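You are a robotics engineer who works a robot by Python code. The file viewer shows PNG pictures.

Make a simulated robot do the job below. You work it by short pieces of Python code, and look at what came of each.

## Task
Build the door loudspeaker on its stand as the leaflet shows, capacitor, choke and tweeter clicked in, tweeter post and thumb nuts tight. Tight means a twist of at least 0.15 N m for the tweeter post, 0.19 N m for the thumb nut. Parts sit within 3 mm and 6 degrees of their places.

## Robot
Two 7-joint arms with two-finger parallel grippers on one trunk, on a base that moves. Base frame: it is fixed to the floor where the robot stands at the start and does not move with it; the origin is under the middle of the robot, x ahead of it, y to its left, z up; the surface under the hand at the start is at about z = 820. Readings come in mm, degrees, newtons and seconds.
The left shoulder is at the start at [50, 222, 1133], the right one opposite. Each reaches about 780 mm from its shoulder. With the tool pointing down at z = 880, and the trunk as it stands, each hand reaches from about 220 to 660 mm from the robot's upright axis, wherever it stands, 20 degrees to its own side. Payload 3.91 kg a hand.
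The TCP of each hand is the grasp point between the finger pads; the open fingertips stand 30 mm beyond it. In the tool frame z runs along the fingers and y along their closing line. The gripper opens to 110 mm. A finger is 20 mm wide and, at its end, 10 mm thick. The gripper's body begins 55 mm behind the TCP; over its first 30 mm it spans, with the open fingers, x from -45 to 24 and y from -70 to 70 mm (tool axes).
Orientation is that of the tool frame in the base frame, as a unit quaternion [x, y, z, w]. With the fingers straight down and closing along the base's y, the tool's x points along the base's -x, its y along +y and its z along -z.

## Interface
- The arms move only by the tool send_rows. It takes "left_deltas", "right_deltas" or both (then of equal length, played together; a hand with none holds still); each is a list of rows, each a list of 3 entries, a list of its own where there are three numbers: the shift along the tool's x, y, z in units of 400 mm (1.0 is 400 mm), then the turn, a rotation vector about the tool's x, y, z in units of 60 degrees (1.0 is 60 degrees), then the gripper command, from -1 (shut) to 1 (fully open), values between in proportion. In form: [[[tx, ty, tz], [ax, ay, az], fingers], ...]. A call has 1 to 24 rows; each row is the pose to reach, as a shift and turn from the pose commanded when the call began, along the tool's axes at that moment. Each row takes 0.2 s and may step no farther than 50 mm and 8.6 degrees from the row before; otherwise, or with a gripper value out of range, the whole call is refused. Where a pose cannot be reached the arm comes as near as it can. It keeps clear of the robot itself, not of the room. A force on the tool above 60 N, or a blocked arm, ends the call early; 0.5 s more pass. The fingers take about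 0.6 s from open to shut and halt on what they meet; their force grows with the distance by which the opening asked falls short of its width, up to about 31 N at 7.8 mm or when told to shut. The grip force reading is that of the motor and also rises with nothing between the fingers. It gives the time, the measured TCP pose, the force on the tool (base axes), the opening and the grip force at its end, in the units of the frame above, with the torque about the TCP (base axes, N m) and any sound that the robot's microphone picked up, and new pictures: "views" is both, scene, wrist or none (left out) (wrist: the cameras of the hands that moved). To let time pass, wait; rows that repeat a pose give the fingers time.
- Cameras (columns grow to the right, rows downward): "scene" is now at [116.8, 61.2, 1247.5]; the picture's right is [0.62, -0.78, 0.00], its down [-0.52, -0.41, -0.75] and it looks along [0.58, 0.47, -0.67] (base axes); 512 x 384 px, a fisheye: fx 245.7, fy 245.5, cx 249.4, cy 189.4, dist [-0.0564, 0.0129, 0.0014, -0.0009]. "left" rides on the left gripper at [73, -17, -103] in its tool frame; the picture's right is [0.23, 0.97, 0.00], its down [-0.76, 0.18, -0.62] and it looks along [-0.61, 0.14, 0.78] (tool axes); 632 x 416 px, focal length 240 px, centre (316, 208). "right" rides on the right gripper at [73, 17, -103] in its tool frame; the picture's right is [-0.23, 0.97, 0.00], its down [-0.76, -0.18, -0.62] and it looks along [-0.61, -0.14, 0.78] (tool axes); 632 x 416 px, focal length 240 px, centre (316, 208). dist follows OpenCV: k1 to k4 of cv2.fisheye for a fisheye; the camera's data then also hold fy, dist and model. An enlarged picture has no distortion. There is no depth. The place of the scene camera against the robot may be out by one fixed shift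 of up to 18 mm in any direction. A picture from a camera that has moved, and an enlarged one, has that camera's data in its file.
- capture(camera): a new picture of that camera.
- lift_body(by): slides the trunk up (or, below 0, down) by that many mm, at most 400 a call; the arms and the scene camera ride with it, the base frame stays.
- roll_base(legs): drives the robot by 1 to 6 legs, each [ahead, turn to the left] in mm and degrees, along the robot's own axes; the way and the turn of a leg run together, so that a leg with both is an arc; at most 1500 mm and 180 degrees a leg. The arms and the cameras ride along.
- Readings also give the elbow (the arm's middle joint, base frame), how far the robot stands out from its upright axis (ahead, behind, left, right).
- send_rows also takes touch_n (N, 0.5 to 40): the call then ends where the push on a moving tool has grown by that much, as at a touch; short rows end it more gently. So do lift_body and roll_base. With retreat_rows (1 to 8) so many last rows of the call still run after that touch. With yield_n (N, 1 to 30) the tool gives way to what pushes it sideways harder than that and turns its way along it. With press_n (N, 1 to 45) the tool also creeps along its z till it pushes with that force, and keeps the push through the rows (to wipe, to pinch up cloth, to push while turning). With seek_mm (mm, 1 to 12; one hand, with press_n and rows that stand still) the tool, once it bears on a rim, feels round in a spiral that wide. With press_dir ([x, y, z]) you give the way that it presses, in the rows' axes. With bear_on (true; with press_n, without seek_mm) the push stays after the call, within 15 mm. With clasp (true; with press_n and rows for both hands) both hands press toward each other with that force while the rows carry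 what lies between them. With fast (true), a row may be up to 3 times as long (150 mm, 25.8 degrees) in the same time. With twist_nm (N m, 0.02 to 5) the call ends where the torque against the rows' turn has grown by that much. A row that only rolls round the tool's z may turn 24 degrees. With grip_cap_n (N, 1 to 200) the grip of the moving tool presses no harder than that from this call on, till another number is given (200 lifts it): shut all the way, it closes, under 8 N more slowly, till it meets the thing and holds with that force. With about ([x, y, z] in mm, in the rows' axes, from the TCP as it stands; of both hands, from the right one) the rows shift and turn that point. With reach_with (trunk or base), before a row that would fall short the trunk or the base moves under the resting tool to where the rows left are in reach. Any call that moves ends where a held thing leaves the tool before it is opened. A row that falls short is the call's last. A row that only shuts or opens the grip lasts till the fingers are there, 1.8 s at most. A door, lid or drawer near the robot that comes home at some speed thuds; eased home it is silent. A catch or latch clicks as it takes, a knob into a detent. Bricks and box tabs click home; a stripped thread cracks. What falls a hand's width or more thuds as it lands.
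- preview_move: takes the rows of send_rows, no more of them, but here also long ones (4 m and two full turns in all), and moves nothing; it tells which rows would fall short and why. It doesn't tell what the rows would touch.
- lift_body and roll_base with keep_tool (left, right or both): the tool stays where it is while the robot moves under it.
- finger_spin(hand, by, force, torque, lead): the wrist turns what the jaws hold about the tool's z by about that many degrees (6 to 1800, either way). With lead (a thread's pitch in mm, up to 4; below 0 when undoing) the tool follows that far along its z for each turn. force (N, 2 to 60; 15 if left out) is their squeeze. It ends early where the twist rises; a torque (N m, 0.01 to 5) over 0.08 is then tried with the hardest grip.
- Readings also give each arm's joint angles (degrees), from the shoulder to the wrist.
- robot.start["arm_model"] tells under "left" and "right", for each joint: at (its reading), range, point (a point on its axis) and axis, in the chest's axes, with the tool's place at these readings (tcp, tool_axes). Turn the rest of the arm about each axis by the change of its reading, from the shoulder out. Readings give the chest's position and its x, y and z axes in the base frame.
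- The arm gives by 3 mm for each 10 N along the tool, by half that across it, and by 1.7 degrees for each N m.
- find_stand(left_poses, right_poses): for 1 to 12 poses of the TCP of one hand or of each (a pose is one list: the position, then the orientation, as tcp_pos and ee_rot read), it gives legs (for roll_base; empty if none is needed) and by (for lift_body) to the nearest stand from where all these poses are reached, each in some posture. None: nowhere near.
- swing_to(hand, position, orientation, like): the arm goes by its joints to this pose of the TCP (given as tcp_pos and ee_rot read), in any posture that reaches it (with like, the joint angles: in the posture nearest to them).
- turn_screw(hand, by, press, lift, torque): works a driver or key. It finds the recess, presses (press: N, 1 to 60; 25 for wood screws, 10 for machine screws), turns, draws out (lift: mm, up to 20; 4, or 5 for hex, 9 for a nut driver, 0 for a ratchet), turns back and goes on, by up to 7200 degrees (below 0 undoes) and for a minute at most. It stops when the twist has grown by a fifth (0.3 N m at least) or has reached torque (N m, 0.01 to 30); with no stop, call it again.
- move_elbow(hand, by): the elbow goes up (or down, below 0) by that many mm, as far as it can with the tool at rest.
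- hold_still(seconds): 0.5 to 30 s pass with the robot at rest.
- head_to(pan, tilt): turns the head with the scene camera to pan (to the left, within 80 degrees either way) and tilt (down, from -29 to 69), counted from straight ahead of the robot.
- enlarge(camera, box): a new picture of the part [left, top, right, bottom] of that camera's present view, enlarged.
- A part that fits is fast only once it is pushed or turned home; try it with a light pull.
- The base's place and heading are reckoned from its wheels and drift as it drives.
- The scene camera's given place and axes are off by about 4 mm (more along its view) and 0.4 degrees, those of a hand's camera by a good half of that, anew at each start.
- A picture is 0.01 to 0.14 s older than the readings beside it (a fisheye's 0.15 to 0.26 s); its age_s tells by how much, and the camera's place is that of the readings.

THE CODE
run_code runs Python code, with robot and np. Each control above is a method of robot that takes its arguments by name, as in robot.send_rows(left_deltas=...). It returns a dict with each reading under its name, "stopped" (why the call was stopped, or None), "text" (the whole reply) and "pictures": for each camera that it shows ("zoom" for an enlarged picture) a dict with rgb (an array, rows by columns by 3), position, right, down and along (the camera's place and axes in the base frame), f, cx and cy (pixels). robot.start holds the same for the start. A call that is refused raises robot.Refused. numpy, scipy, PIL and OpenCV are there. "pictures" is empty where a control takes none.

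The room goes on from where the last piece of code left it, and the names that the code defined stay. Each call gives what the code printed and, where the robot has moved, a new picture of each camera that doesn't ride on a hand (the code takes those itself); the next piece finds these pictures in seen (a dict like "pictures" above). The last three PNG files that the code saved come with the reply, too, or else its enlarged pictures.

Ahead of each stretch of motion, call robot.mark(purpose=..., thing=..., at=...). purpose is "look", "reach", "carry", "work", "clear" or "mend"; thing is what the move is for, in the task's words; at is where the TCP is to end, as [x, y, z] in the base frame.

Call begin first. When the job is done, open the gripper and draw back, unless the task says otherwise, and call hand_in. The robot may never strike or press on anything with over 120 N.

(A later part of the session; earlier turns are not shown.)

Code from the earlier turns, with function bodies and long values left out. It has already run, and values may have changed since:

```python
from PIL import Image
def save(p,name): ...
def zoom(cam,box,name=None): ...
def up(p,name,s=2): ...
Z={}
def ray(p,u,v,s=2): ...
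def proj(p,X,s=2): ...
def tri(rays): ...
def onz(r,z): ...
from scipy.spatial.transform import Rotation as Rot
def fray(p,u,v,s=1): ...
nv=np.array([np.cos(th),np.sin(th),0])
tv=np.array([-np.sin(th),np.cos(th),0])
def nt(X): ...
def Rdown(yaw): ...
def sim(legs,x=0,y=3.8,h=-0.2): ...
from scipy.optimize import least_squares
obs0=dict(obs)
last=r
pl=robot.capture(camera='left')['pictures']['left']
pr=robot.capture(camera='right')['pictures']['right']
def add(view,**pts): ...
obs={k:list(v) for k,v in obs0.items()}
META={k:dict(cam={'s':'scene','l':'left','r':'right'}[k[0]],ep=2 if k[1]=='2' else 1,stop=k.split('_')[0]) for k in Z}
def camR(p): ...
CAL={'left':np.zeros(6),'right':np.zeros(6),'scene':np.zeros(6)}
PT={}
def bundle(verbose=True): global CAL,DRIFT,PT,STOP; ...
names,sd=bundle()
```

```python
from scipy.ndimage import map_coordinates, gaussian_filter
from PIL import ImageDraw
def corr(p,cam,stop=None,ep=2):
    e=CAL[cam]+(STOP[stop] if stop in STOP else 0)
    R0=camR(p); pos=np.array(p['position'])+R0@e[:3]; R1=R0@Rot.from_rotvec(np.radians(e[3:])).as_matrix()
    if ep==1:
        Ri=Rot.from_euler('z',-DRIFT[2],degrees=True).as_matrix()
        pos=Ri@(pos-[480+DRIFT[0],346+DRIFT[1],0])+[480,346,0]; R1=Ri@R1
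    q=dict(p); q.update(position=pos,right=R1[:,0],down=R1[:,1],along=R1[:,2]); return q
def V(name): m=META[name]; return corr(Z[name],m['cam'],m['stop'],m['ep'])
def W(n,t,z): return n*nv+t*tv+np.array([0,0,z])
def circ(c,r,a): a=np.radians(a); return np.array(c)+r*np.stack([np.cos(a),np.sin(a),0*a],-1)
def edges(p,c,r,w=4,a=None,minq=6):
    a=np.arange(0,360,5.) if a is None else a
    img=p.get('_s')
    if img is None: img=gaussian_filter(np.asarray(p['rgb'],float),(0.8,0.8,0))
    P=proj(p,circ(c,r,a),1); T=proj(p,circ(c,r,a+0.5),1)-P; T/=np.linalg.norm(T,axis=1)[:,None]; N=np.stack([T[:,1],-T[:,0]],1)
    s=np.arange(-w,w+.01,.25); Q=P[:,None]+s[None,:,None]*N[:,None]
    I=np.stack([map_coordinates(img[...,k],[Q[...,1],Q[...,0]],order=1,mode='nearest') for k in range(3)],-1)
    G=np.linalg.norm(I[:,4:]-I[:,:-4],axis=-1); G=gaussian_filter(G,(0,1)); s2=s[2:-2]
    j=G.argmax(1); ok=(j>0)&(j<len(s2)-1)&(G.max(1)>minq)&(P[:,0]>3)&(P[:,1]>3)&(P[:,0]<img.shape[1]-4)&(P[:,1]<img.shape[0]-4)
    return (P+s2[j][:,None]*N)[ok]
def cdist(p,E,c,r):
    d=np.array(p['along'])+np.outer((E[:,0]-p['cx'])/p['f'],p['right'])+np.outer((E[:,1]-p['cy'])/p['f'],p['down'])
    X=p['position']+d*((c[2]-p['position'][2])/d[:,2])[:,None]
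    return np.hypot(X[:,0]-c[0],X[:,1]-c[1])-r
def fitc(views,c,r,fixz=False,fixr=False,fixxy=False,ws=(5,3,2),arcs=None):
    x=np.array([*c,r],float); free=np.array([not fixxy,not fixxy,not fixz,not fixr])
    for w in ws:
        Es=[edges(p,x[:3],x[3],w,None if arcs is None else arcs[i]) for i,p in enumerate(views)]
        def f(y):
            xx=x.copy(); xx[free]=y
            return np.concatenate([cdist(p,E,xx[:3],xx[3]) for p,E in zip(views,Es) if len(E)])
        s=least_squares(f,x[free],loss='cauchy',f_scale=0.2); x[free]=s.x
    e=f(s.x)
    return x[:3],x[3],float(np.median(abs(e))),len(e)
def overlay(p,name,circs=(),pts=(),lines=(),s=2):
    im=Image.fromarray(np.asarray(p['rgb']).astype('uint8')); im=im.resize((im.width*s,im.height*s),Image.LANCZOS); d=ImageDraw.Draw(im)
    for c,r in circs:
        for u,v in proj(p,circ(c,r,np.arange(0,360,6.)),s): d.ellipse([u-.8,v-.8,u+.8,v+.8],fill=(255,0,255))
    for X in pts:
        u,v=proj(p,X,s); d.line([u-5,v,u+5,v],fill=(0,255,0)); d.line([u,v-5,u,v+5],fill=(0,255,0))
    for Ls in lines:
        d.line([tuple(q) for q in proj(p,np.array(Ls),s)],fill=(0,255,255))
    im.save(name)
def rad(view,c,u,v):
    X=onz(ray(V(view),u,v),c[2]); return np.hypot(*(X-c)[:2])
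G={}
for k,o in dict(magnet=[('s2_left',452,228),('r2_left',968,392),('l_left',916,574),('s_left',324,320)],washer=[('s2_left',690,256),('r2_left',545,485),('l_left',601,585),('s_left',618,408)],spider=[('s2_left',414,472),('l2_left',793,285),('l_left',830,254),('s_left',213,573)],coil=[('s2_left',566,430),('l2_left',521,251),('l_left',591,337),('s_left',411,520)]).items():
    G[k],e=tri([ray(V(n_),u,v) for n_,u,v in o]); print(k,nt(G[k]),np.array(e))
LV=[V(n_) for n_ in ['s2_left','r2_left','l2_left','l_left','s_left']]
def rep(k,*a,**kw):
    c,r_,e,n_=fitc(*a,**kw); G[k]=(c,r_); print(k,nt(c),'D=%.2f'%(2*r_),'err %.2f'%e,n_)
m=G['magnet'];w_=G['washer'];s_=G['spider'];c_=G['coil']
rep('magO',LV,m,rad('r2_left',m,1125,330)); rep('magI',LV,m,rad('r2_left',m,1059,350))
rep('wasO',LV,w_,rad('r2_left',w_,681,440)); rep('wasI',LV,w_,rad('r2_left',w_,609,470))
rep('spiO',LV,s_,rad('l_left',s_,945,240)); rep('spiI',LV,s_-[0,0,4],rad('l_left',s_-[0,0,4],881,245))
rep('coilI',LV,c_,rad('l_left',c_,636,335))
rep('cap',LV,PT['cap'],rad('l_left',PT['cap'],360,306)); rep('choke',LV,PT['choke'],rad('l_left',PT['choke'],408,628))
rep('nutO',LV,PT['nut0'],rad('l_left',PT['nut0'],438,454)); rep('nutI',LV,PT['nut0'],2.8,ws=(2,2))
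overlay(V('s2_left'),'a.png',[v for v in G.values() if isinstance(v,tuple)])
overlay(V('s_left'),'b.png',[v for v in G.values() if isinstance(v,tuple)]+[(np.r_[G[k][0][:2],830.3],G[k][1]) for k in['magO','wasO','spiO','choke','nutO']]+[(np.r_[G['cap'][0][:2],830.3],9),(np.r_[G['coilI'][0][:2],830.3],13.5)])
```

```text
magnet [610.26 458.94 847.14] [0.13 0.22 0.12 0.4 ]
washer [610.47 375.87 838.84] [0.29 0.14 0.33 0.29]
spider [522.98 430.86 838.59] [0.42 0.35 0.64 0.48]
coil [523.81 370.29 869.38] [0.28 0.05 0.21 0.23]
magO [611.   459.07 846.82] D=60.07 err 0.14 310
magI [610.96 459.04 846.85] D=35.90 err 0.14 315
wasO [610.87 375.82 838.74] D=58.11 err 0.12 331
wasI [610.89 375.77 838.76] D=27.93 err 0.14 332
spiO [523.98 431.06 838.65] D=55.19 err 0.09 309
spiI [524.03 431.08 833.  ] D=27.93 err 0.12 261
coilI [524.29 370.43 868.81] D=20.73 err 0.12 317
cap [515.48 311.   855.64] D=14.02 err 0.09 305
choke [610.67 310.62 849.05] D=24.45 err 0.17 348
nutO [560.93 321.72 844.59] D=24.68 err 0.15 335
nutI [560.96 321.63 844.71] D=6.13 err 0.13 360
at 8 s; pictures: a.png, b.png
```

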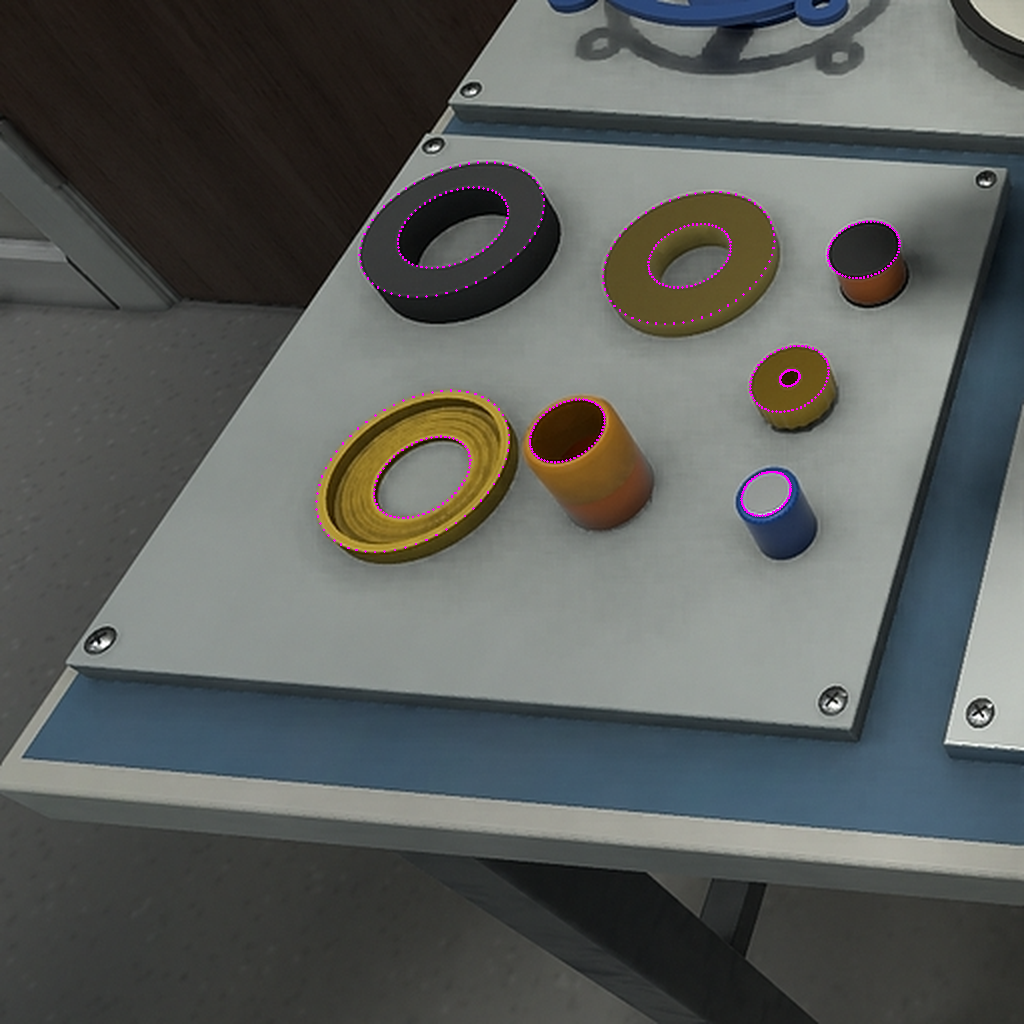

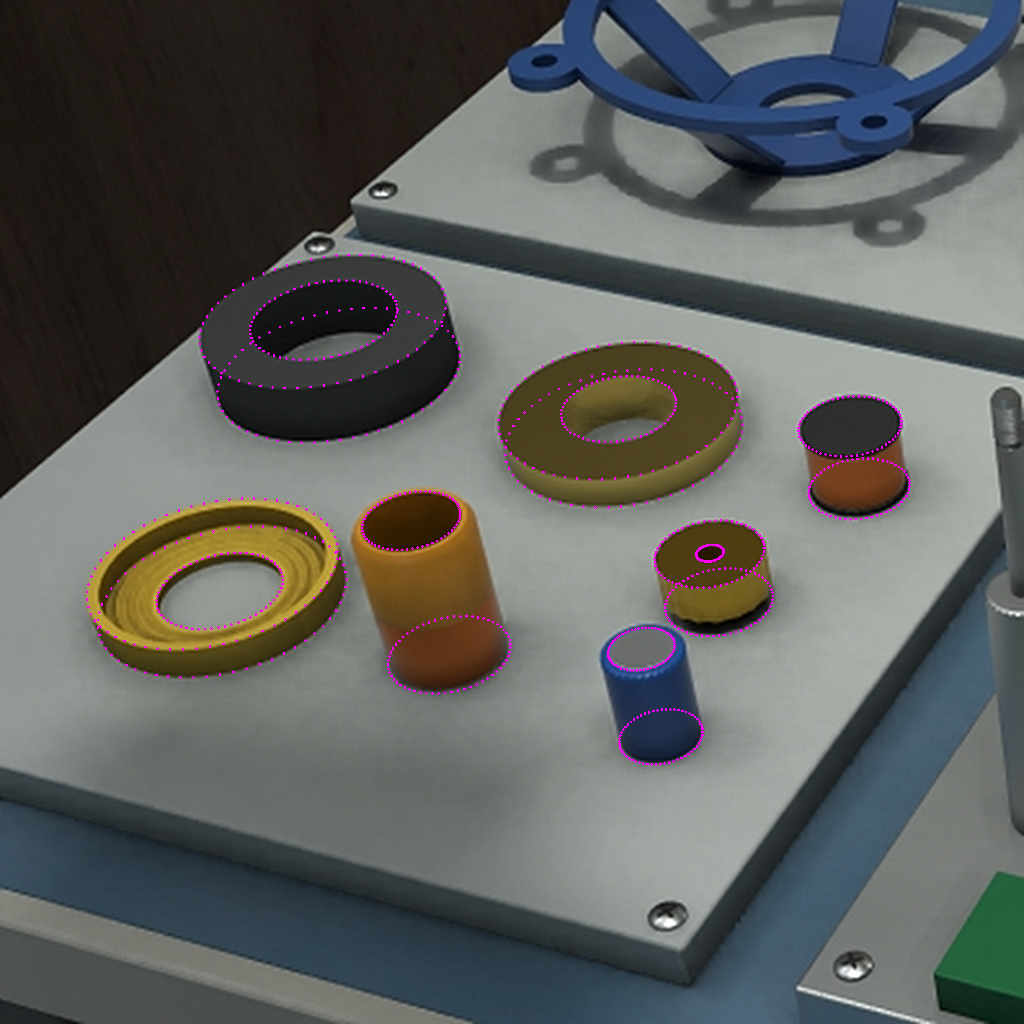

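```python
C0=np.mean([PT[k] for k in['tipFL','tipFR','tipBL','tipBR']],0); C0[2]=0
SV=[V(n_) for n_ in ['s2_stand','r2_stand','s_stand','l_stand','r_stand']]
def zc(c,z): return np.array([c[0],c[1],z])
def axis_z(view,c,u,v,r):  # height of a pixel lying on the near side of a cylinder r about c
    o,d=ray(V(view),u,v); a=d[:2]@d[:2]; b=2*d[:2]@(o[:2]-c[:2]); cc=(o[:2]-c[:2])@(o[:2]-c[:2])-r*r
    t=(-b-np.sqrt(b*b-4*a*cc))/2/a; return (o+t*d)[2]
print('pole r',rad('s2_stand',zc(C0,858),558,420), 'step',rad('s2_stand',zc(C0,840),586,460),'plate',rad('s2_stand',zc(C0,836),631,468))
print('z plate',axis_z('s_stand',C0,580,573,30),axis_z('s_stand',C0,580,591,30),'step',axis_z('s_stand',C0,585,504,17.5),axis_z('s_stand',C0,585,531,17.5))
rep('poleH',SV,PT['pole'],2.8,ws=(2,2))
rep('plate',SV,zc(C0,836),29.5,ws=(3,2))
for nm,vw,pp in [('slotC','s2_stand',[(356,797),(393,799),(392,814),(353,812)]),('slotL','s2_stand',[(560,812),(616,815),(615,832),(558,828)]),('pcb','s2_stand',[(285,734),(700,766),(697,901),(261,865)])]:
    print(nm,[nt(onz(ray(V(vw),u,v),841.6))[:2] for u,v in pp])
print('stud r',rad('s2_stand',zc(PT['tipFR'],930),757,450),'post r',rad('s2_stand',PT['shFR'],763,545))
BC=np.mean([PT[k] for k in['bFL','bFR','bBL','bBR']],0)
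BV=[V(n_) for n_ in ['s2_bask','s_bask','l_back']]
rep('bO',BV,BC,rad('s2_bask',BC,192,482)); rep('bI',BV,BC,rad('s2_bask',BC,219,482))
rep('bH',BV,zc(BC,834),14); rep('bHO',BV,zc(BC,834),29)
rep('bhole',BV,PT['bFL'],3.2,ws=(2,2)); rep('blug',BV,PT['bFL'],9,ws=(3,2))
print('basket rim bottom',axis_z('s_bask',BC,470,678,G['bO'][1]))
CV=[V(n_) for n_ in ['s2_bask','s_cone','r2_back','l2_back']]
rep('cT',CV,PT['cone'],rad('r2_back',PT['cone'],946,520)); rep('cTI',CV,PT['cone'],rad('r2_back',PT['cone'],936,520))
rep('cRI',CV,zc(PT['cone'],850),rad('r2_back',zc(PT['cone'],850),1083,505),ws=(8,5,3,2)); rep('cRO',CV,G['cRI'][0],rad('r2_back',G['cRI'][0],1106,500))
print('cone tube foot',axis_z('s_cone',PT['cone'],436,600,G['cT'][1]))
RC=np.mean([PT[k] for k in['rFL','rFR','rBL','rBR']],0)
RV=[V(n_) for n_ in ['s2_ring','s_ring','r2_back','l2_back']]
rep('rO',RV,RC,rad('s2_ring',RC,426,510)); rep('rI',RV,RC,rad('s2_ring',RC,405,510)); rep('rhole',RV,PT['rFL'],3.2,ws=(2,2))
TV=[V(n_) for n_ in ['s2_right','s_right','r2_right','r_right','l_right']]
rep('postO',TV,PT['post'],rad('r_right',PT['post'],803,280)); rep('postI',TV,PT['post'],3.5,ws=(3,2))
rep('spO',TV,PT['sp3'],7.5,ws=(3,2)); rep('spI',TV,PT['sp3'],3.2,ws=(2,2))
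rep('twD',TV,zc(PT['tweeter'],842),9,ws=(4,3,2)); rep('twO',TV,G['twD'][0],15,ws=(4,3,2))
print('post head bottom',axis_z('s_right',PT['post'],180,582,G['postO'][1]),'shaft r',rad('s_right',zc(PT['post'],831),113,640))
cs=[v for v in G.values() if isinstance(v,tuple)]
overlay(V('s2_bask'),'a.png',cs); overlay(V('s_stand'),'b.png',cs+[(zc(C0,841),17.5),(zc(C0,858),10)]); overlay(V('s_right'),'c.png',cs)
```

```text
pole r 9.709785515020325 step 17.18787101392763 plate 29.118531898664525
z plate 837.6957812470367 832.6176632967214 step 845.3744194387577 837.8466817460423
poleH [570.24 170.21 860.91] D=6.12 err 0.12 360
plate [570.34 170.17 836.42] D=58.23 err 0.15 261
slotC [array([478.64, 199.65]), array([478.83, 191.26]), array([475.53, 191.03]), array([475.3 , 199.81])]
slotL [array([478.83, 153.49]), array([479.12, 140.92]), array([475.4 , 140.97]), array([475.3 , 153.69])]
pcb [array([491.66, 218.24]), array([491.54, 122.28]), array([462.22, 122.57]), array([462.45, 218.22])]
stud r 3.215262523807753 post r 7.927753073232483
bO [765.85 404.68 866.15] D=128.39 err 0.14 158
bI [766.11 404.82 865.99] D=112.30 err 0.14 161
bH [765.06 404.25 833.5 ] D=27.60 err 0.28 122
bHO [762.87 402.38 834.94] D=60.84 err 0.41 73
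bhole [716.14 455.28 865.87] D=6.85 err 0.14 197
blug [715.86 455.06 866.05] D=20.05 err 0.13 152
basket rim bottom 863.0616232917656
cT [759.55 255.3  849.65] D=30.57 err 0.21 215
cTI [761.03 255.06 849.8 ] D=27.63 err 0.01 288
cRI [767.28 255.5  846.41] D=111.08 err 0.13 117
cRO [766.36 255.48 847.97] D=124.60 err 0.15 115
cone tube foot 832.8766180567711
rO [760.79  84.51 838.59] D=128.25 err 0.14 203
rI [760.74  84.56 838.63] D=112.22 err 0.01 247
rhole [710.81 134.73 838.64] D=6.67 err 0.14 278
postO [491.67   4.85 878.83] D=24.63 err 0.14 332
postI [491.72   4.78 878.93] D=7.19 err 0.11 351
spO [611.3  -87.69 851.02] D=15.06 err 0.14 342
spI [611.32 -87.7  851.14] D=6.28 err 0.15 360
twD [491.39 -95.49 842.62] D=19.87 err 0.17 351
twO [491.12 -95.94 841.75] D=30.41 err 0.25 274
post head bottom 866.009988558229 shaft r 8.112486384744495
at 8 s; pictures: a.png, b.png, c.png
```

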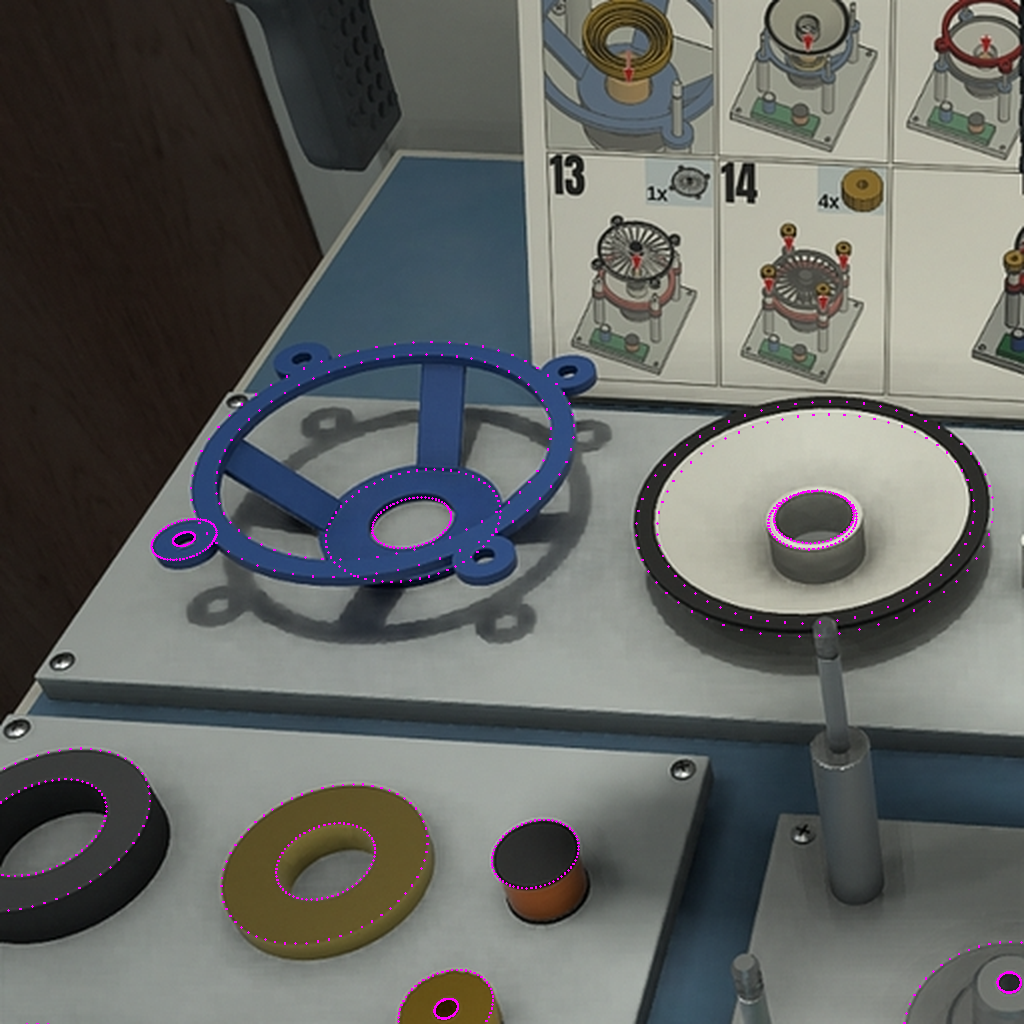

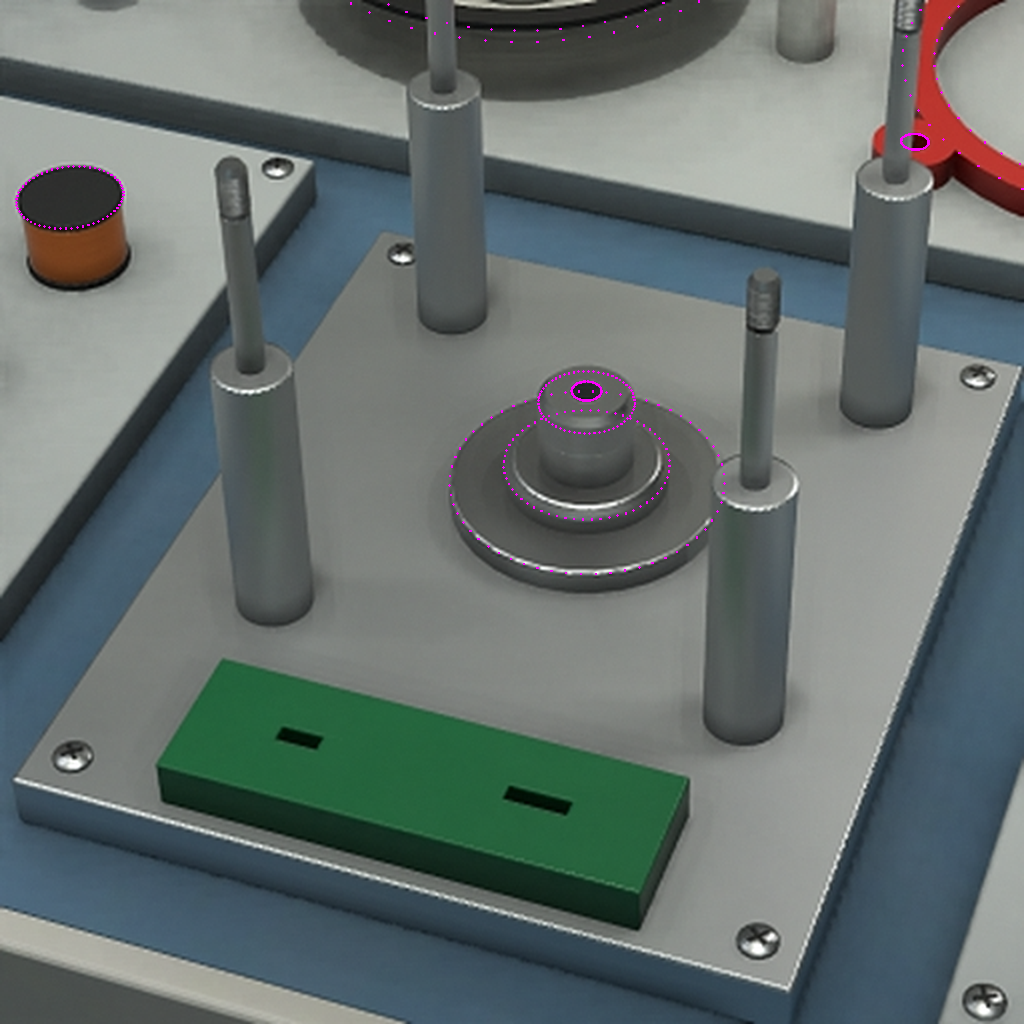

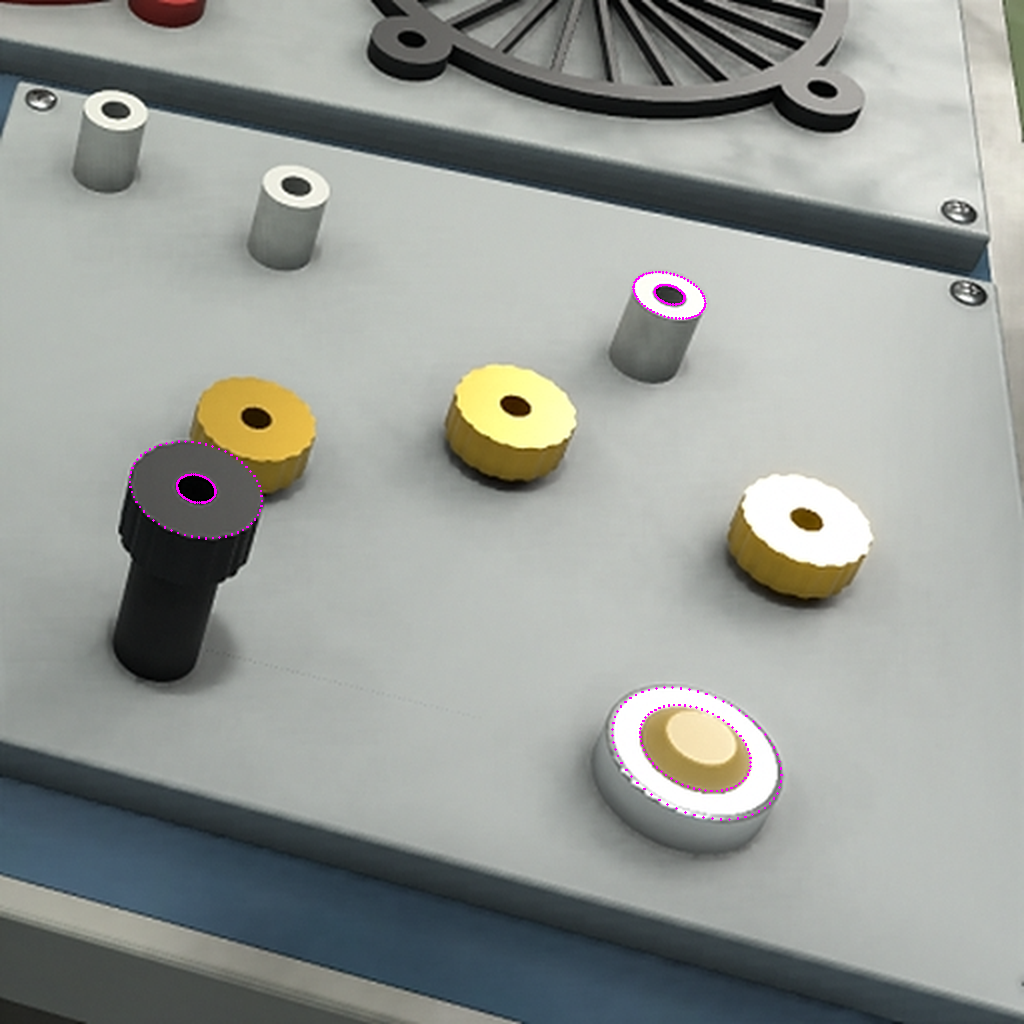

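```python
from scipy.spatial.transform import Slerp
S={}
def upd(r):
    for k,v in r.items():
        if k not in('pictures','text'): S[k]=v
    return r
upd(last)
def pos(h): return np.array(S[h+'_tcp_pos'],float)
def rot(h): return Rot.from_quat(S[h+'_ee_rot'])
TH=19.3
def ori(yaw=0,pitch=0,roll=0):
    # yaw from the table's forward axis; pitch>0: fingers point forward (hand leans back)
    return Rot.from_euler('z',TH+yaw,degrees=True)*Rot.from_euler('y',-pitch,degrees=True)*Rot.from_euler('x',roll,degrees=True)*Rot.from_quat([0,1,0,0])
def ypr(R):
    e=(R*Rot.from_quat([0,1,0,0]).inv()).as_euler('ZYX',degrees=True); return np.array([e[0]-TH,-e[1],e[2]])
GR={'left':110.,'right':110.}
def gcmd(w): return float(np.clip(w/55-1,-1,1))
def plan(h,wps,vmax=38,wmax=7.0,blend=35,acc=14,n=None,start=None):
    # wps: list of (pos, Rotation or None, width or None); rounded corners, eased speed
    P=[pos(h) if start is None else start[0]];Q=[rot(h) if start is None else start[1]];Gs=[GR[h]]
    for w in wps:
        P.append(np.array(w[0],float)); Q.append(w[1] if len(w)>1 and w[1] is not None else Q[-1]); Gs.append(w[2] if len(w)>2 and w[2] is not None else Gs[-1])
    k=vmax/wmax
    X=np.array([np.r_[p,np.degrees((q*Q[0].inv()).as_rotvec())*k,g] for p,q,g in zip(P,Q,Gs)])
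    def dist(a,b): d=b-a; return max(np.linalg.norm(d[:3]),np.linalg.norm(d[3:6]),1e-6)
    D=[X[0]]
    for i in range(1,len(X)-1):
        a,b,c=X[i-1],X[i],X[i+1]
        fa=min(blend/dist(a,b),0.5 if i>1 else 0.7); fc=min(blend/dist(b,c),0.5 if i<len(X)-2 else 0.7)
        A=b+(a-b)*fa; C=b+(c-b)*fc
        for s in np.linspace(0,1,12): D.append((1-s)**2*A+2*s*(1-s)*b+s*s*C)
    D.append(X[-1]); D=np.array(D)
    L=np.r_[0,np.cumsum([dist(a,b) for a,b in zip(D[:-1],D[1:])])]
    def prof(m):
        i=np.arange(m)+1; return np.minimum(np.minimum(i*acc,(m+1-i)*acc*0.75),vmax).astype(float)
    m=1
    while prof(m).sum()<L[-1]: m+=1
    if n: m=max(m,n)
    s=np.cumsum(prof(m)); s=s/s[-1]*L[-1]
    Y=np.stack([np.interp(s,L,D[:,j]) for j in range(7)],1)
    return [(y[:3],Rot.from_rotvec(np.radians(y[3:6]/k))*Q[0],y[6]) for y in Y]
def torows(h,poses,base=None):
    p0,R0=(pos(h),rot(h)) if base is None else base
    return [[[float(v) for v in R0.inv().apply(p-p0)/400],[float(v) for v in np.degrees((R0.inv()*R).as_rotvec())/60],gcmd(g)] for p,R,g in poses]
def show(h,r=None):
    print(h,'t=%.1f'%S['clock'],'ntz',nt(pos(h)),'ypr',ypr(rot(h)),'F',nt(np.array(S[h+'_wrist_force'])),'T',nt(np.array(S[h+'_torque'])),'w',S[h+'_grip_width'],'gf',S[h+'_gripper_force'],'J',S[h+'_joint angles'])
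    if r is not None:
        ex=[l for l in r['text'].split('\n') if not l.startswith(('left_','right_','clock','trunk travel','robot x','stands out','chest ','head pan'))]
        if ex or r.get('stopped'): print('   >>',r.get('stopped'),'|',' / '.join(ex))
def send(h,poses,base=None,quiet=False,**kw):
    assert len(poses)<=24,len(poses)
    r=upd(robot.send_rows(**{h+'_deltas':torows(h,poses,base)},views='none',**kw)); GR[h]=poses[-1][2]
    if not quiet: show(h,r)
    return r
def go(h,wps,vmax=38,wmax=7.0,blend=35,acc=14,n=None,hold=0,**kw):
    ps_=plan(h,wps,vmax,wmax,blend,acc,n); return send(h,ps_+[ps_[-1]]*hold,**kw)
def prev(h,wps,**kw):
    ps_=plan(h,wps,**kw); print(len(ps_),'rows'); print(robot.preview_move(**{h+'_deltas':torows(h,ps_[:24])})['text'])
def mark(p,thing,at): robot.mark(purpose=p,thing=thing,at=[round(float(v),1) for v in at])
PARK=(W(545,0,940),ori(90,40))
prev('right',[(W(560,40,1060),ori(55,22)),PARK])
prev('left',[(W(515.5,311,960),ori(0,6),45),(W(515.5,311,875),ori(0,6),45)])
show('left');show('right')
```

```text
17 rows
right hand would fall short: row 12, 13, 14, 15, 16, 17 (row 12: joint 7 at its end (1 is at the shoulder); short by 8.0 mm and 3.0 degrees; another posture of the arm reaches the last pose; with reach_with the robot looks for a place from which the rows are in reach)
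13 rows
every row is in reach
left t=7.8 ntz [ 487.59  584.81 1128.6 ] ypr [ 0.4 -0.   0. ] F [-0.45 -0.69 -0.1 ] T [-0.01 -0.01  0.03] w 110.0 gf 0.1 J [21.1, 110.2, 0.3, 106.3, 115.2, -105.1, 15.9]
right t=7.8 ntz [ 585.33  221.59 1118.7 ] ypr [ 0.4 -0.   0. ] F [ 0.5  -0.07  0.4 ] T [-0.03 -0.01  0.  ] w 109.8 gf 0.0 J [104.5, -2.9, -73.6, 74.5, -79.6, 108.6, -98.7]
at 8 s; pictures: scene
```

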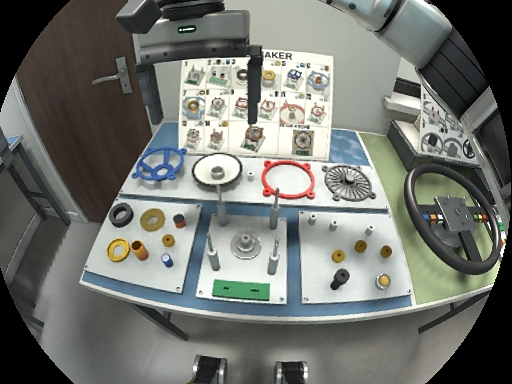

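```python
# nominal camera mounts in the tool frames
MOUNT={}
for h,p in (('left',pl),('right',pr)):
    MOUNT[h]=(rot(h).inv().apply(np.array(p['position'])-pos(h)),rot(h).inv().as_matrix()@camR(p)); print(h,MOUNT[h][0])
def vcam(h,p,R):
    M=R.as_matrix()@MOUNT[h][1]
    return dict(position=p+R.apply(MOUNT[h][0]),right=M[:,0],down=M[:,1],along=M[:,2],f=239.7,cx=316.,cy=208.)
keys={'slotC':PT['slotC'],'slotL':PT['slotL'],'capUp':PT['slotC']+[0,0,50],'pole':PT['pole'],**{k:PT[k]+[0,0,15] for k in['tipFL','tipFR','tipBL','tipBR']}}
def tilt(yaw,az,a):
    d=Rot.from_euler('z',TH+az,degrees=True).apply([0,-1,0]); return Rot.from_rotvec(np.radians(a)*d)*ori(yaw)
for yaw,az,a,cam in [(25,80,35,(490,-90,990)),(30,80,40,(490,-90,980)),(35,80,40,(490,-100,980)),(20,80,45,(490,-90,980)),(30,90,45,(490,-100,980))]:
    R=tilt(yaw,az,a); p=W(*cam)-R.apply(MOUNT['right'][0]); c=vcam('right',p,R)
    print(yaw,az,a,'tcp',nt(p),'tip',nt(p+R.apply([0,0,30])),{k:proj(c,X,1).round().tolist() for k,X in keys.items()})
    print('  body corners',[nt(p+R.apply([x,y,-55])).round().tolist() for x in(-45,24) for y in(-70,70)])
    prev('right',[(W(560,60,1070),tilt(yaw/2,az,a/2),60),(p,R,30)])
```

```text
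left [  71.32  -16.74 -103.6 ]
right [  73.54   15.92 -102.3 ]
25 80 35 tcp [572.65 -20.75 922.92] tip [575.64  -3.81 898.34] {'slotC': [488.0, 11.0], 'slotL': [462.0, -1.0], 'capUp': [544.0, 27.0], 'pole': [431.0, 119.0], 'tipFL': [584.0, 115.0], 'tipFR': [548.0, 121.0], 'tipBL': [495.0, 200.0], 'tipBR': [450.0, 224.0]}
  body corners [[639.0, -91.0, 950.0], [576.0, 16.0, 1016.0], [577.0, -113.0, 927.0], [514.0, -6.0, 993.0]]
12 rows
every row is in reach
30 80 40 tcp [571.64 -10.34 924.18] tip [574.99   8.65 901.2 ] {'slotC': [465.0, 18.0], 'slotL': [443.0, 4.0], 'capUp': [514.0, 40.0], 'pole': [408.0, 121.0], 'tipFL': [543.0, 126.0], 'tipFR': [517.0, 132.0], 'tipBL': [462.0, 201.0], 'tipBR': [423.0, 225.0]}
  body corners [[640.0, -78.0, 950.0], [566.0, 19.0, 1019.0], [583.0, -102.0, 922.0], [508.0, -5.0, 991.0]]
11 rows
every row is in reach
35 80 40 tcp [569.13 -15.49 927.82] tip [572.48   3.5  904.84] {'slotC': [463.0, 37.0], 'slotL': [445.0, 22.0], 'capUp': [506.0, 62.0], 'pole': [404.0, 129.0], 'tipFL': [526.0, 144.0], 'tipFR': [503.0, 148.0], 'tipBL': [448.0, 208.0], 'tipBR': [411.0, 228.0]}
  body corners [[641.0, -78.0, 959.0], [556.0, 14.0, 1022.0], [586.0, -106.0, 927.0], [502.0, -14.0, 991.0]]
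11 rows
every row is in reach
20 80 45 tcp [575.94 -15.2  923.92] tip [579.62   5.69 902.7 ] {'slotC': [444.0, -28.0], 'slotL': [418.0, -37.0], 'capUp': [501.0, -16.0], 'pole': [403.0, 93.0], 'tipFL': [547.0, 69.0], 'tipFR': [519.0, 81.0], 'tipBL': [473.0, 163.0], 'tipBR': [436.0, 196.0]}
  body corners [[637.0, -93.0, 936.0], [583.0, 4.0, 1022.0], [574.0, -107.0, 911.0], [520.0, -10.0, 997.0]]
11 rows
every row is in reach
30 90 45 tcp [561.64 -11.41 923.92] tip [561.64   9.8  902.7 ] {'slotC': [420.0, 41.0], 'slotL': [400.0, 31.0], 'capUp': [465.0, 57.0], 'pole': [383.0, 134.0], 'tipFL': [501.0, 128.0], 'tipFR': [481.0, 135.0], 'tipBL': [442.0, 202.0], 'tipBR': [410.0, 228.0]}
  body corners [[636.0, -77.0, 936.0], [566.0, 8.0, 1022.0], [576.0, -102.0, 911.0], [506.0, -16.0, 997.0]]
11 rows
every row is in reach
at 8 s; pictures: scene
```

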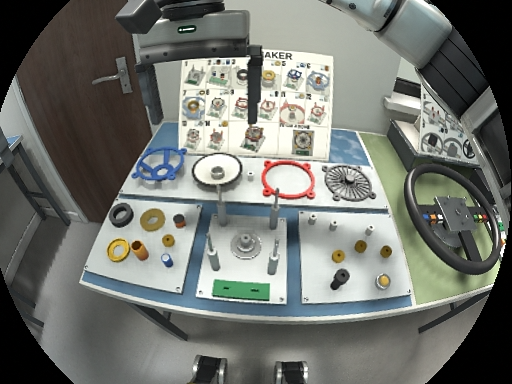

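```python
np.set_printoptions(precision=3)
r=robot.capture(camera='left'); print([k for k in r]); print(r['text'])
for k in ['l2_left','l2_back','r2_left','r2_right','r2_back','l_left','l_back','r_stand','r_right']: print(k,Z[k]['position'],np.array(Z[k]['along'])*100)
print(pl['position'],pr['position'],pos('left'),pos('right'))
np.set_printoptions(precision=2)
```

```text
['stopped', 'text', 'taken', 'pictures']
taken
l2_left [ 205.4  673.3 1232.2] [ 52.27  33.87 -78.24]
l2_back [ 205.4  673.3 1232.2] [ 52.27  33.87 -78.24]
r2_left [ 404.6  392.8 1221. ] [ 61.95   7.15 -78.17]
r2_right [ 404.6  392.8 1221. ] [ 61.95   7.15 -78.17]
r2_back [ 404.6  392.8 1221. ] [ 61.95   7.15 -78.17]
l_left [ 228.5  426.  1233. ] [ 60.68  14.11 -78.22]
l_back [ 228.5  426.  1233. ] [ 60.68  14.11 -78.22]
r_stand [ 322.9   94.7 1220.9] [ 60.72 -14.16 -78.18]
r_right [ 322.9   94.7 1220.9] [ 60.72 -14.16 -78.18]
[ 205.4  673.3 1232.2] [ 404.6  392.8 1221. ] [ 266.9  713.1 1128.6] [ 479.2  402.6 1118.7]
at 8 s; pictures: none, as the robot has not moved
```

```python
CMD={h:(pos(h),rot(h)) for h in('left','right')}
def cpos(h): return CMD[h][0].copy()
def crot(h): return CMD[h][1]
def resync(h,k=1.0):
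    p,R=CMD[h]; CMD[h]=(p+k*(pos(h)-p),Rot.from_rotvec(k*(rot(h)*R.inv()).as_rotvec())*R)
def send(h,poses,quiet=False,**kw):
    assert len(poses)<=24,len(poses)
    r=upd(robot.send_rows(**{h+'_deltas':torows(h,poses,CMD[h])},views='none',**kw)); GR[h]=poses[-1][2]
    CMD[h]=(np.array(poses[-1][0]),poses[-1][1])
    if not quiet: show(h,r); print('   meas-cmd',nt(pos(h)-cpos(h)),ypr(rot(h))-ypr(crot(h)))
    if r['stopped'] or 'press_n' in kw or 'yield_n' in kw: resync(h)
    return r
def go(h,wps,vmax=38,wmax=7.0,blend=35,acc=14,n=None,hold=0,**kw):
    ps_=plan(h,wps,vmax,wmax,blend,acc,n,start=CMD[h]); return send(h,ps_+[ps_[-1]]*hold,**kw)
Rp=tilt(35,80,40); Pp=W(569,-18,930)
mark('clear','stand (right hand out of the way)',Pp)
r=go('right',[(W(565,55,1075),tilt(17,80,20),60),(Pp,Rp,30)])
pr=robot.capture(camera='right')['pictures']['right']; up(pr,'a.png',2)
Z['s3_rhand']=zoom('scene',[290,90,450,260]); up(Z['s3_rhand'],'b.png')
print(rot('right').inv().apply(np.array(pr['position'])-pos('right')))
```

```text
right t=10.5 ntz [568.84 -20.35 928.7 ] ypr [27.37 27.05 30.47] F [-0.03  0.22 -0.7 ] T [-0.04 -0.01  0.02] w 29.9 gf 0.0 J [62.7, 69.6, -71.4, 122.5, -80.1, 54.4, -170.2]
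   >> None | right joints allow a turn about the tool's z of: [340.0, 0.0]
   meas-cmd [-0.16 -2.35 -1.3 ] [-0.09  0.02 -0.21]
[  73.01   17.19 -102.32]
at 11 s; pictures: scene, a.png, b.png
```

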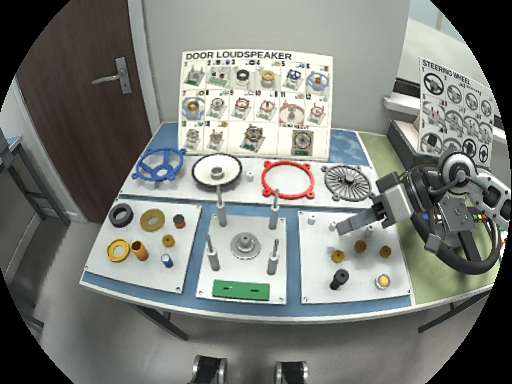

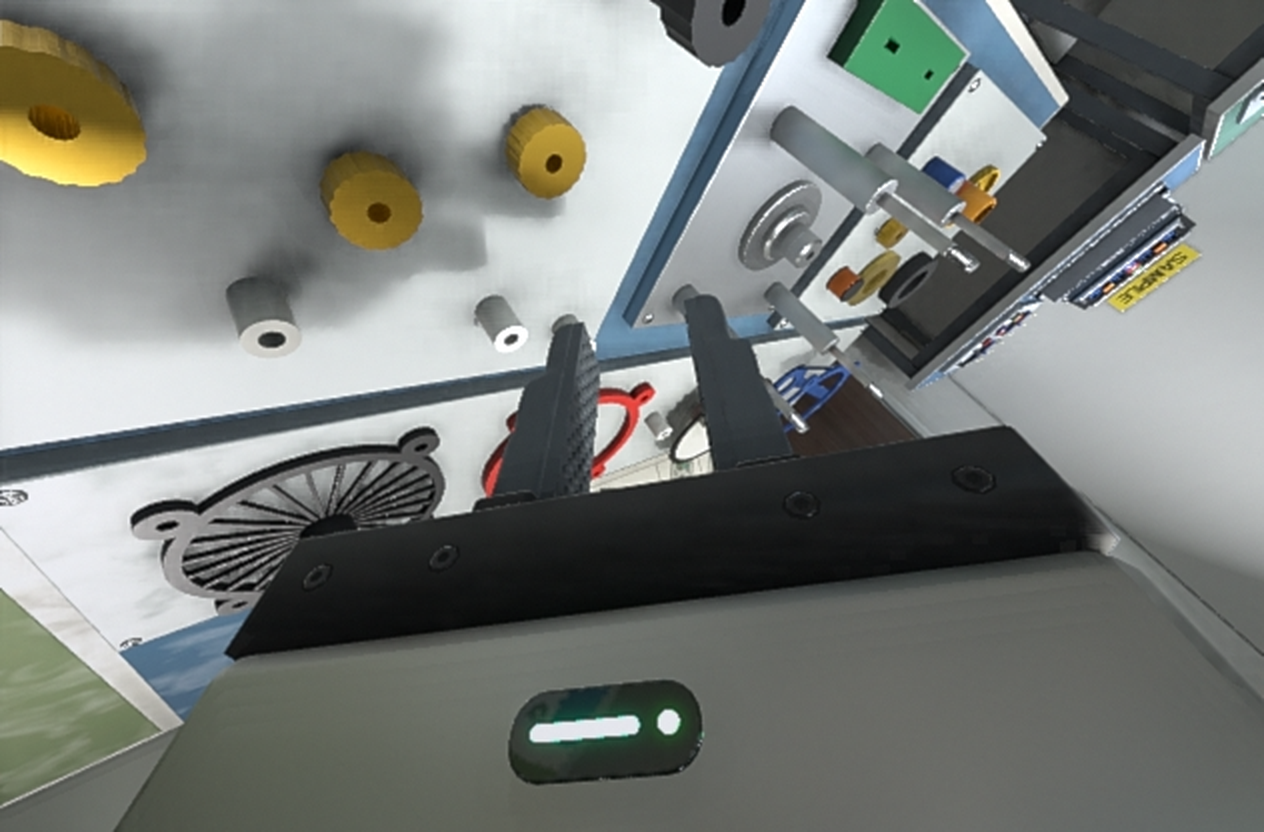

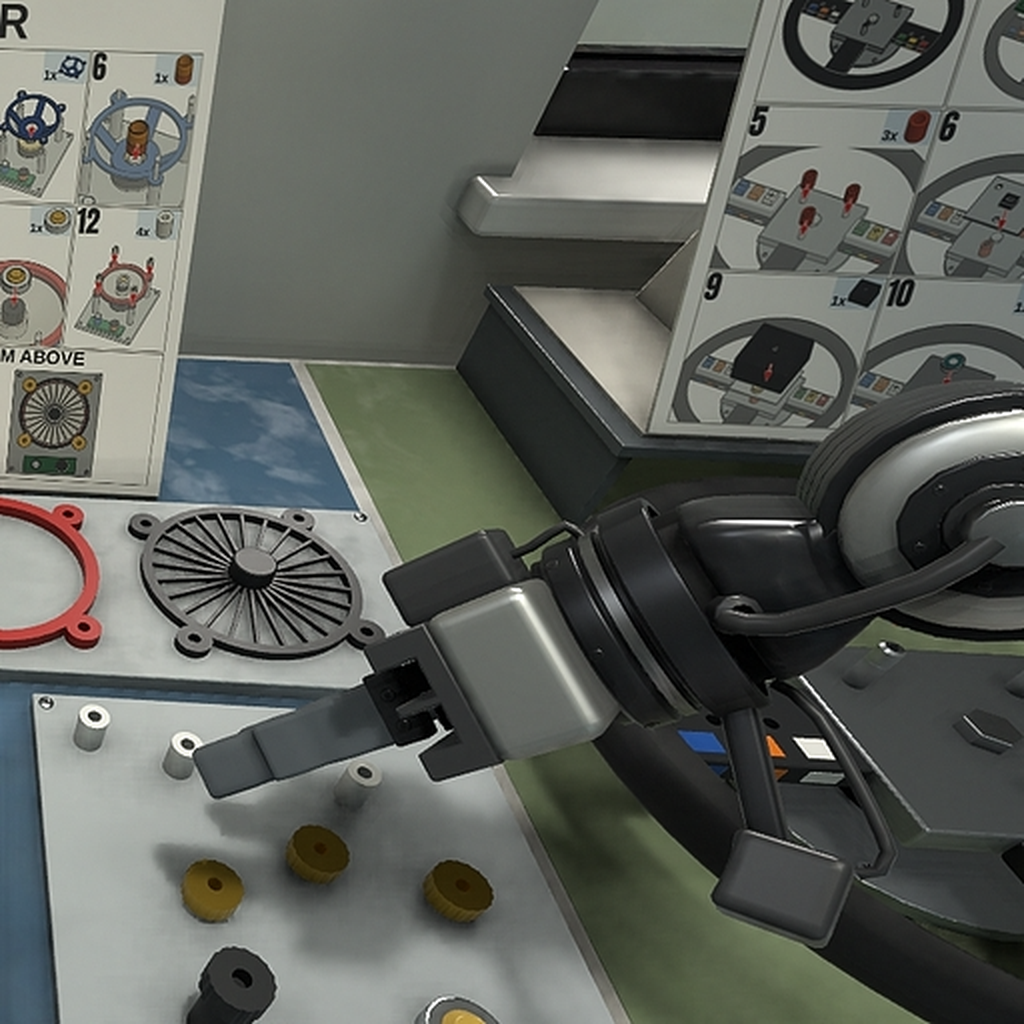

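```python
META['s3_rhand']=dict(cam='scene',ep=2,stop='s2')
p=V('s3_rhand'); P0,R0=pos('right'),rot('right')
def box(P0,R0,x0,x1,y0,y1,z0,z1):
    c=lambda x,y,z:P0+R0.apply([x,y,z]); L=[]
    for z in(z0,z1): L.append([c(x0,y0,z),c(x1,y0,z),c(x1,y1,z),c(x0,y1,z),c(x0,y0,z)])
    for x in(x0,x1):
        for y in(y0,y1): L.append([c(x,y,z0),c(x,y,z1)])
    return L
overlay(p,'a.png',lines=box(P0,R0,-10,10,15,25,0,30)+box(P0,R0,-10,10,-25,-15,0,30)+box(P0,R0,-22,22,-62,62,-55,-105)+box(P0,R0,-45,-22,-15,15,-62,-108))
def tool_hit(p,u,v,P0,R0,axis,val):
    o,d=ray(p,u,v); o=R0.inv().apply(o-P0); d=R0.inv().apply(d); return o+d*(val-o[axis])/d[axis]
for u,v in[(384,580),(487,532),(500,533)]: print(tool_hit(p,u,v,P0,R0,0,-45))
for u,v in[(410,622),(513,580)]: print(tool_hit(p,u,v,P0,R0,0,-22))
Z['r3_stand']=zoom('right',[340,0,560,225]); up(Z['r3_stand'],'b.png')
```

```text
[-45.    -5.78 -52.32]
[-45.     7.45 -91.22]
[-45.   -25.1  -88.98]
[ -22.    243.66 -118.7 ]
[ -22.    247.11 -132.34]
at 11 s; pictures: a.png, b.png
```

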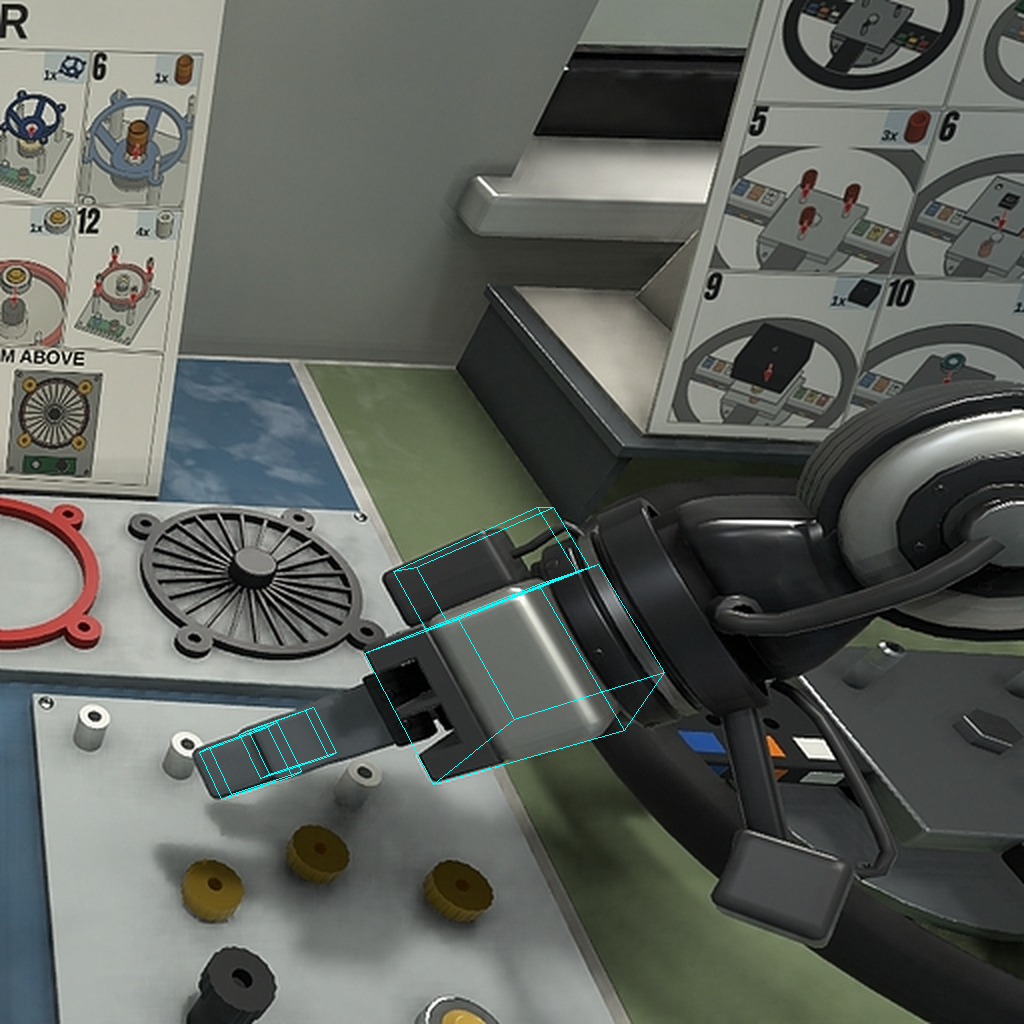

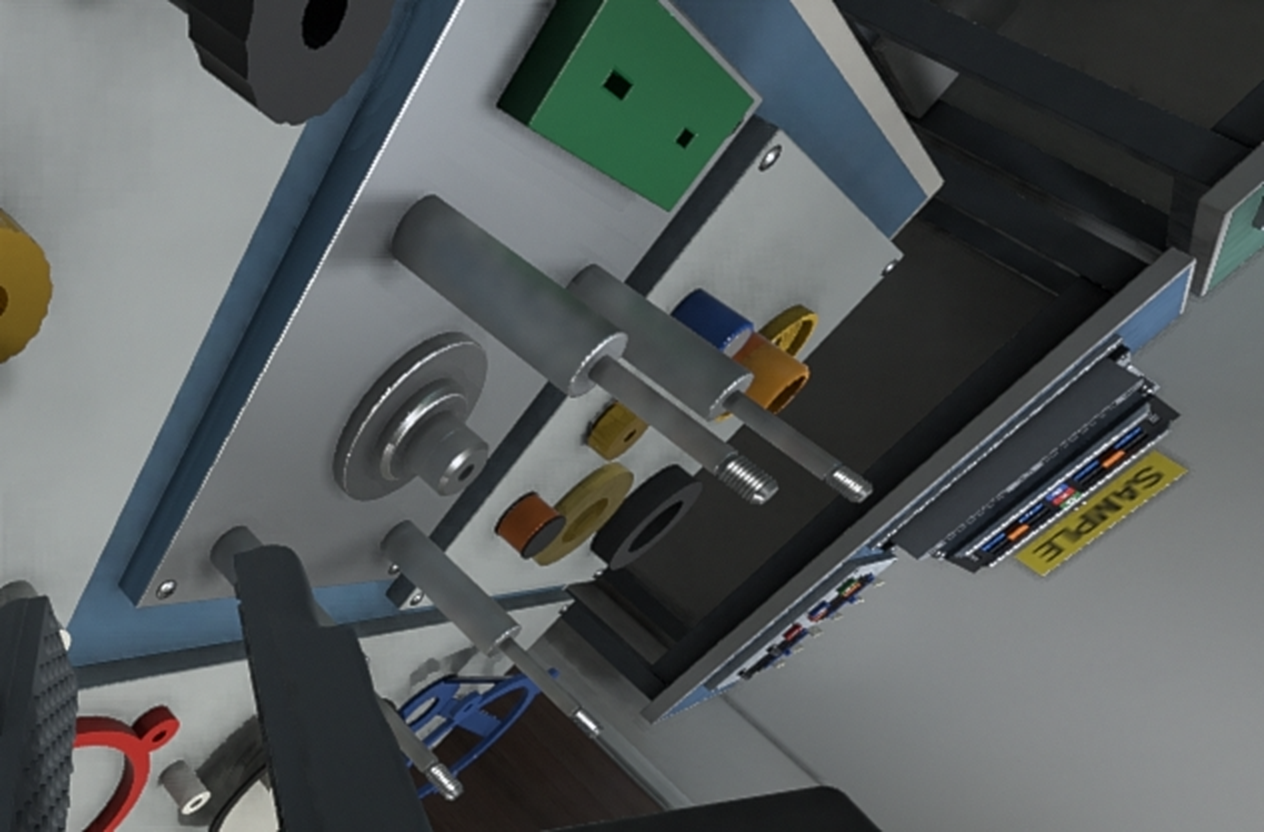

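```python
Z['l2_fing']=zoom('left',[170,100,470,297]); META['l2_fing']=dict(cam='left',ep=2,stop='l2'); L2POSE=(pos('left'),rot('left'))
capW=zc(G['cap'][0],0)
Rc=ori(-10)
tgt=zc(capW,915)
mark('reach','capacitor',zc(capW,873))
r=go('left',[(zc(capW,985)+W(-5,25,0),ori(-8),45),(tgt,Rc,36)],blend=60)
pl=robot.capture(camera='left')['pictures']['left']
overlay(corr(pl,'left'),'a.png',[v for v in G.values() if isinstance(v,tuple)],pts=list(PT.values()))
up(Z['l2_fing'],'b.png')
print(rot('left').inv().apply(np.array(pl['position'])-pos('left')))
```

```text
left t=13.8 ntz [515.27 310.76 915.6 ] ypr [-9.78 -0.02 -0.23] F [ 0.63 -0.33  0.3 ] T [0.01 0.03 0.03] w 36.1 gf 0.0 J [-51.3, 142.9, 39.6, 130.1, 100.7, -53.1, 65.5]
   >> None | left joints allow a turn about the tool's z of: [240.0, -100.0]
   meas-cmd [-0.21 -0.24  0.6 ] [ 0.22 -0.02 -0.23]
[  73.78  -16.34 -103.11]
at 14 s; pictures: scene, a.png, b.png
```

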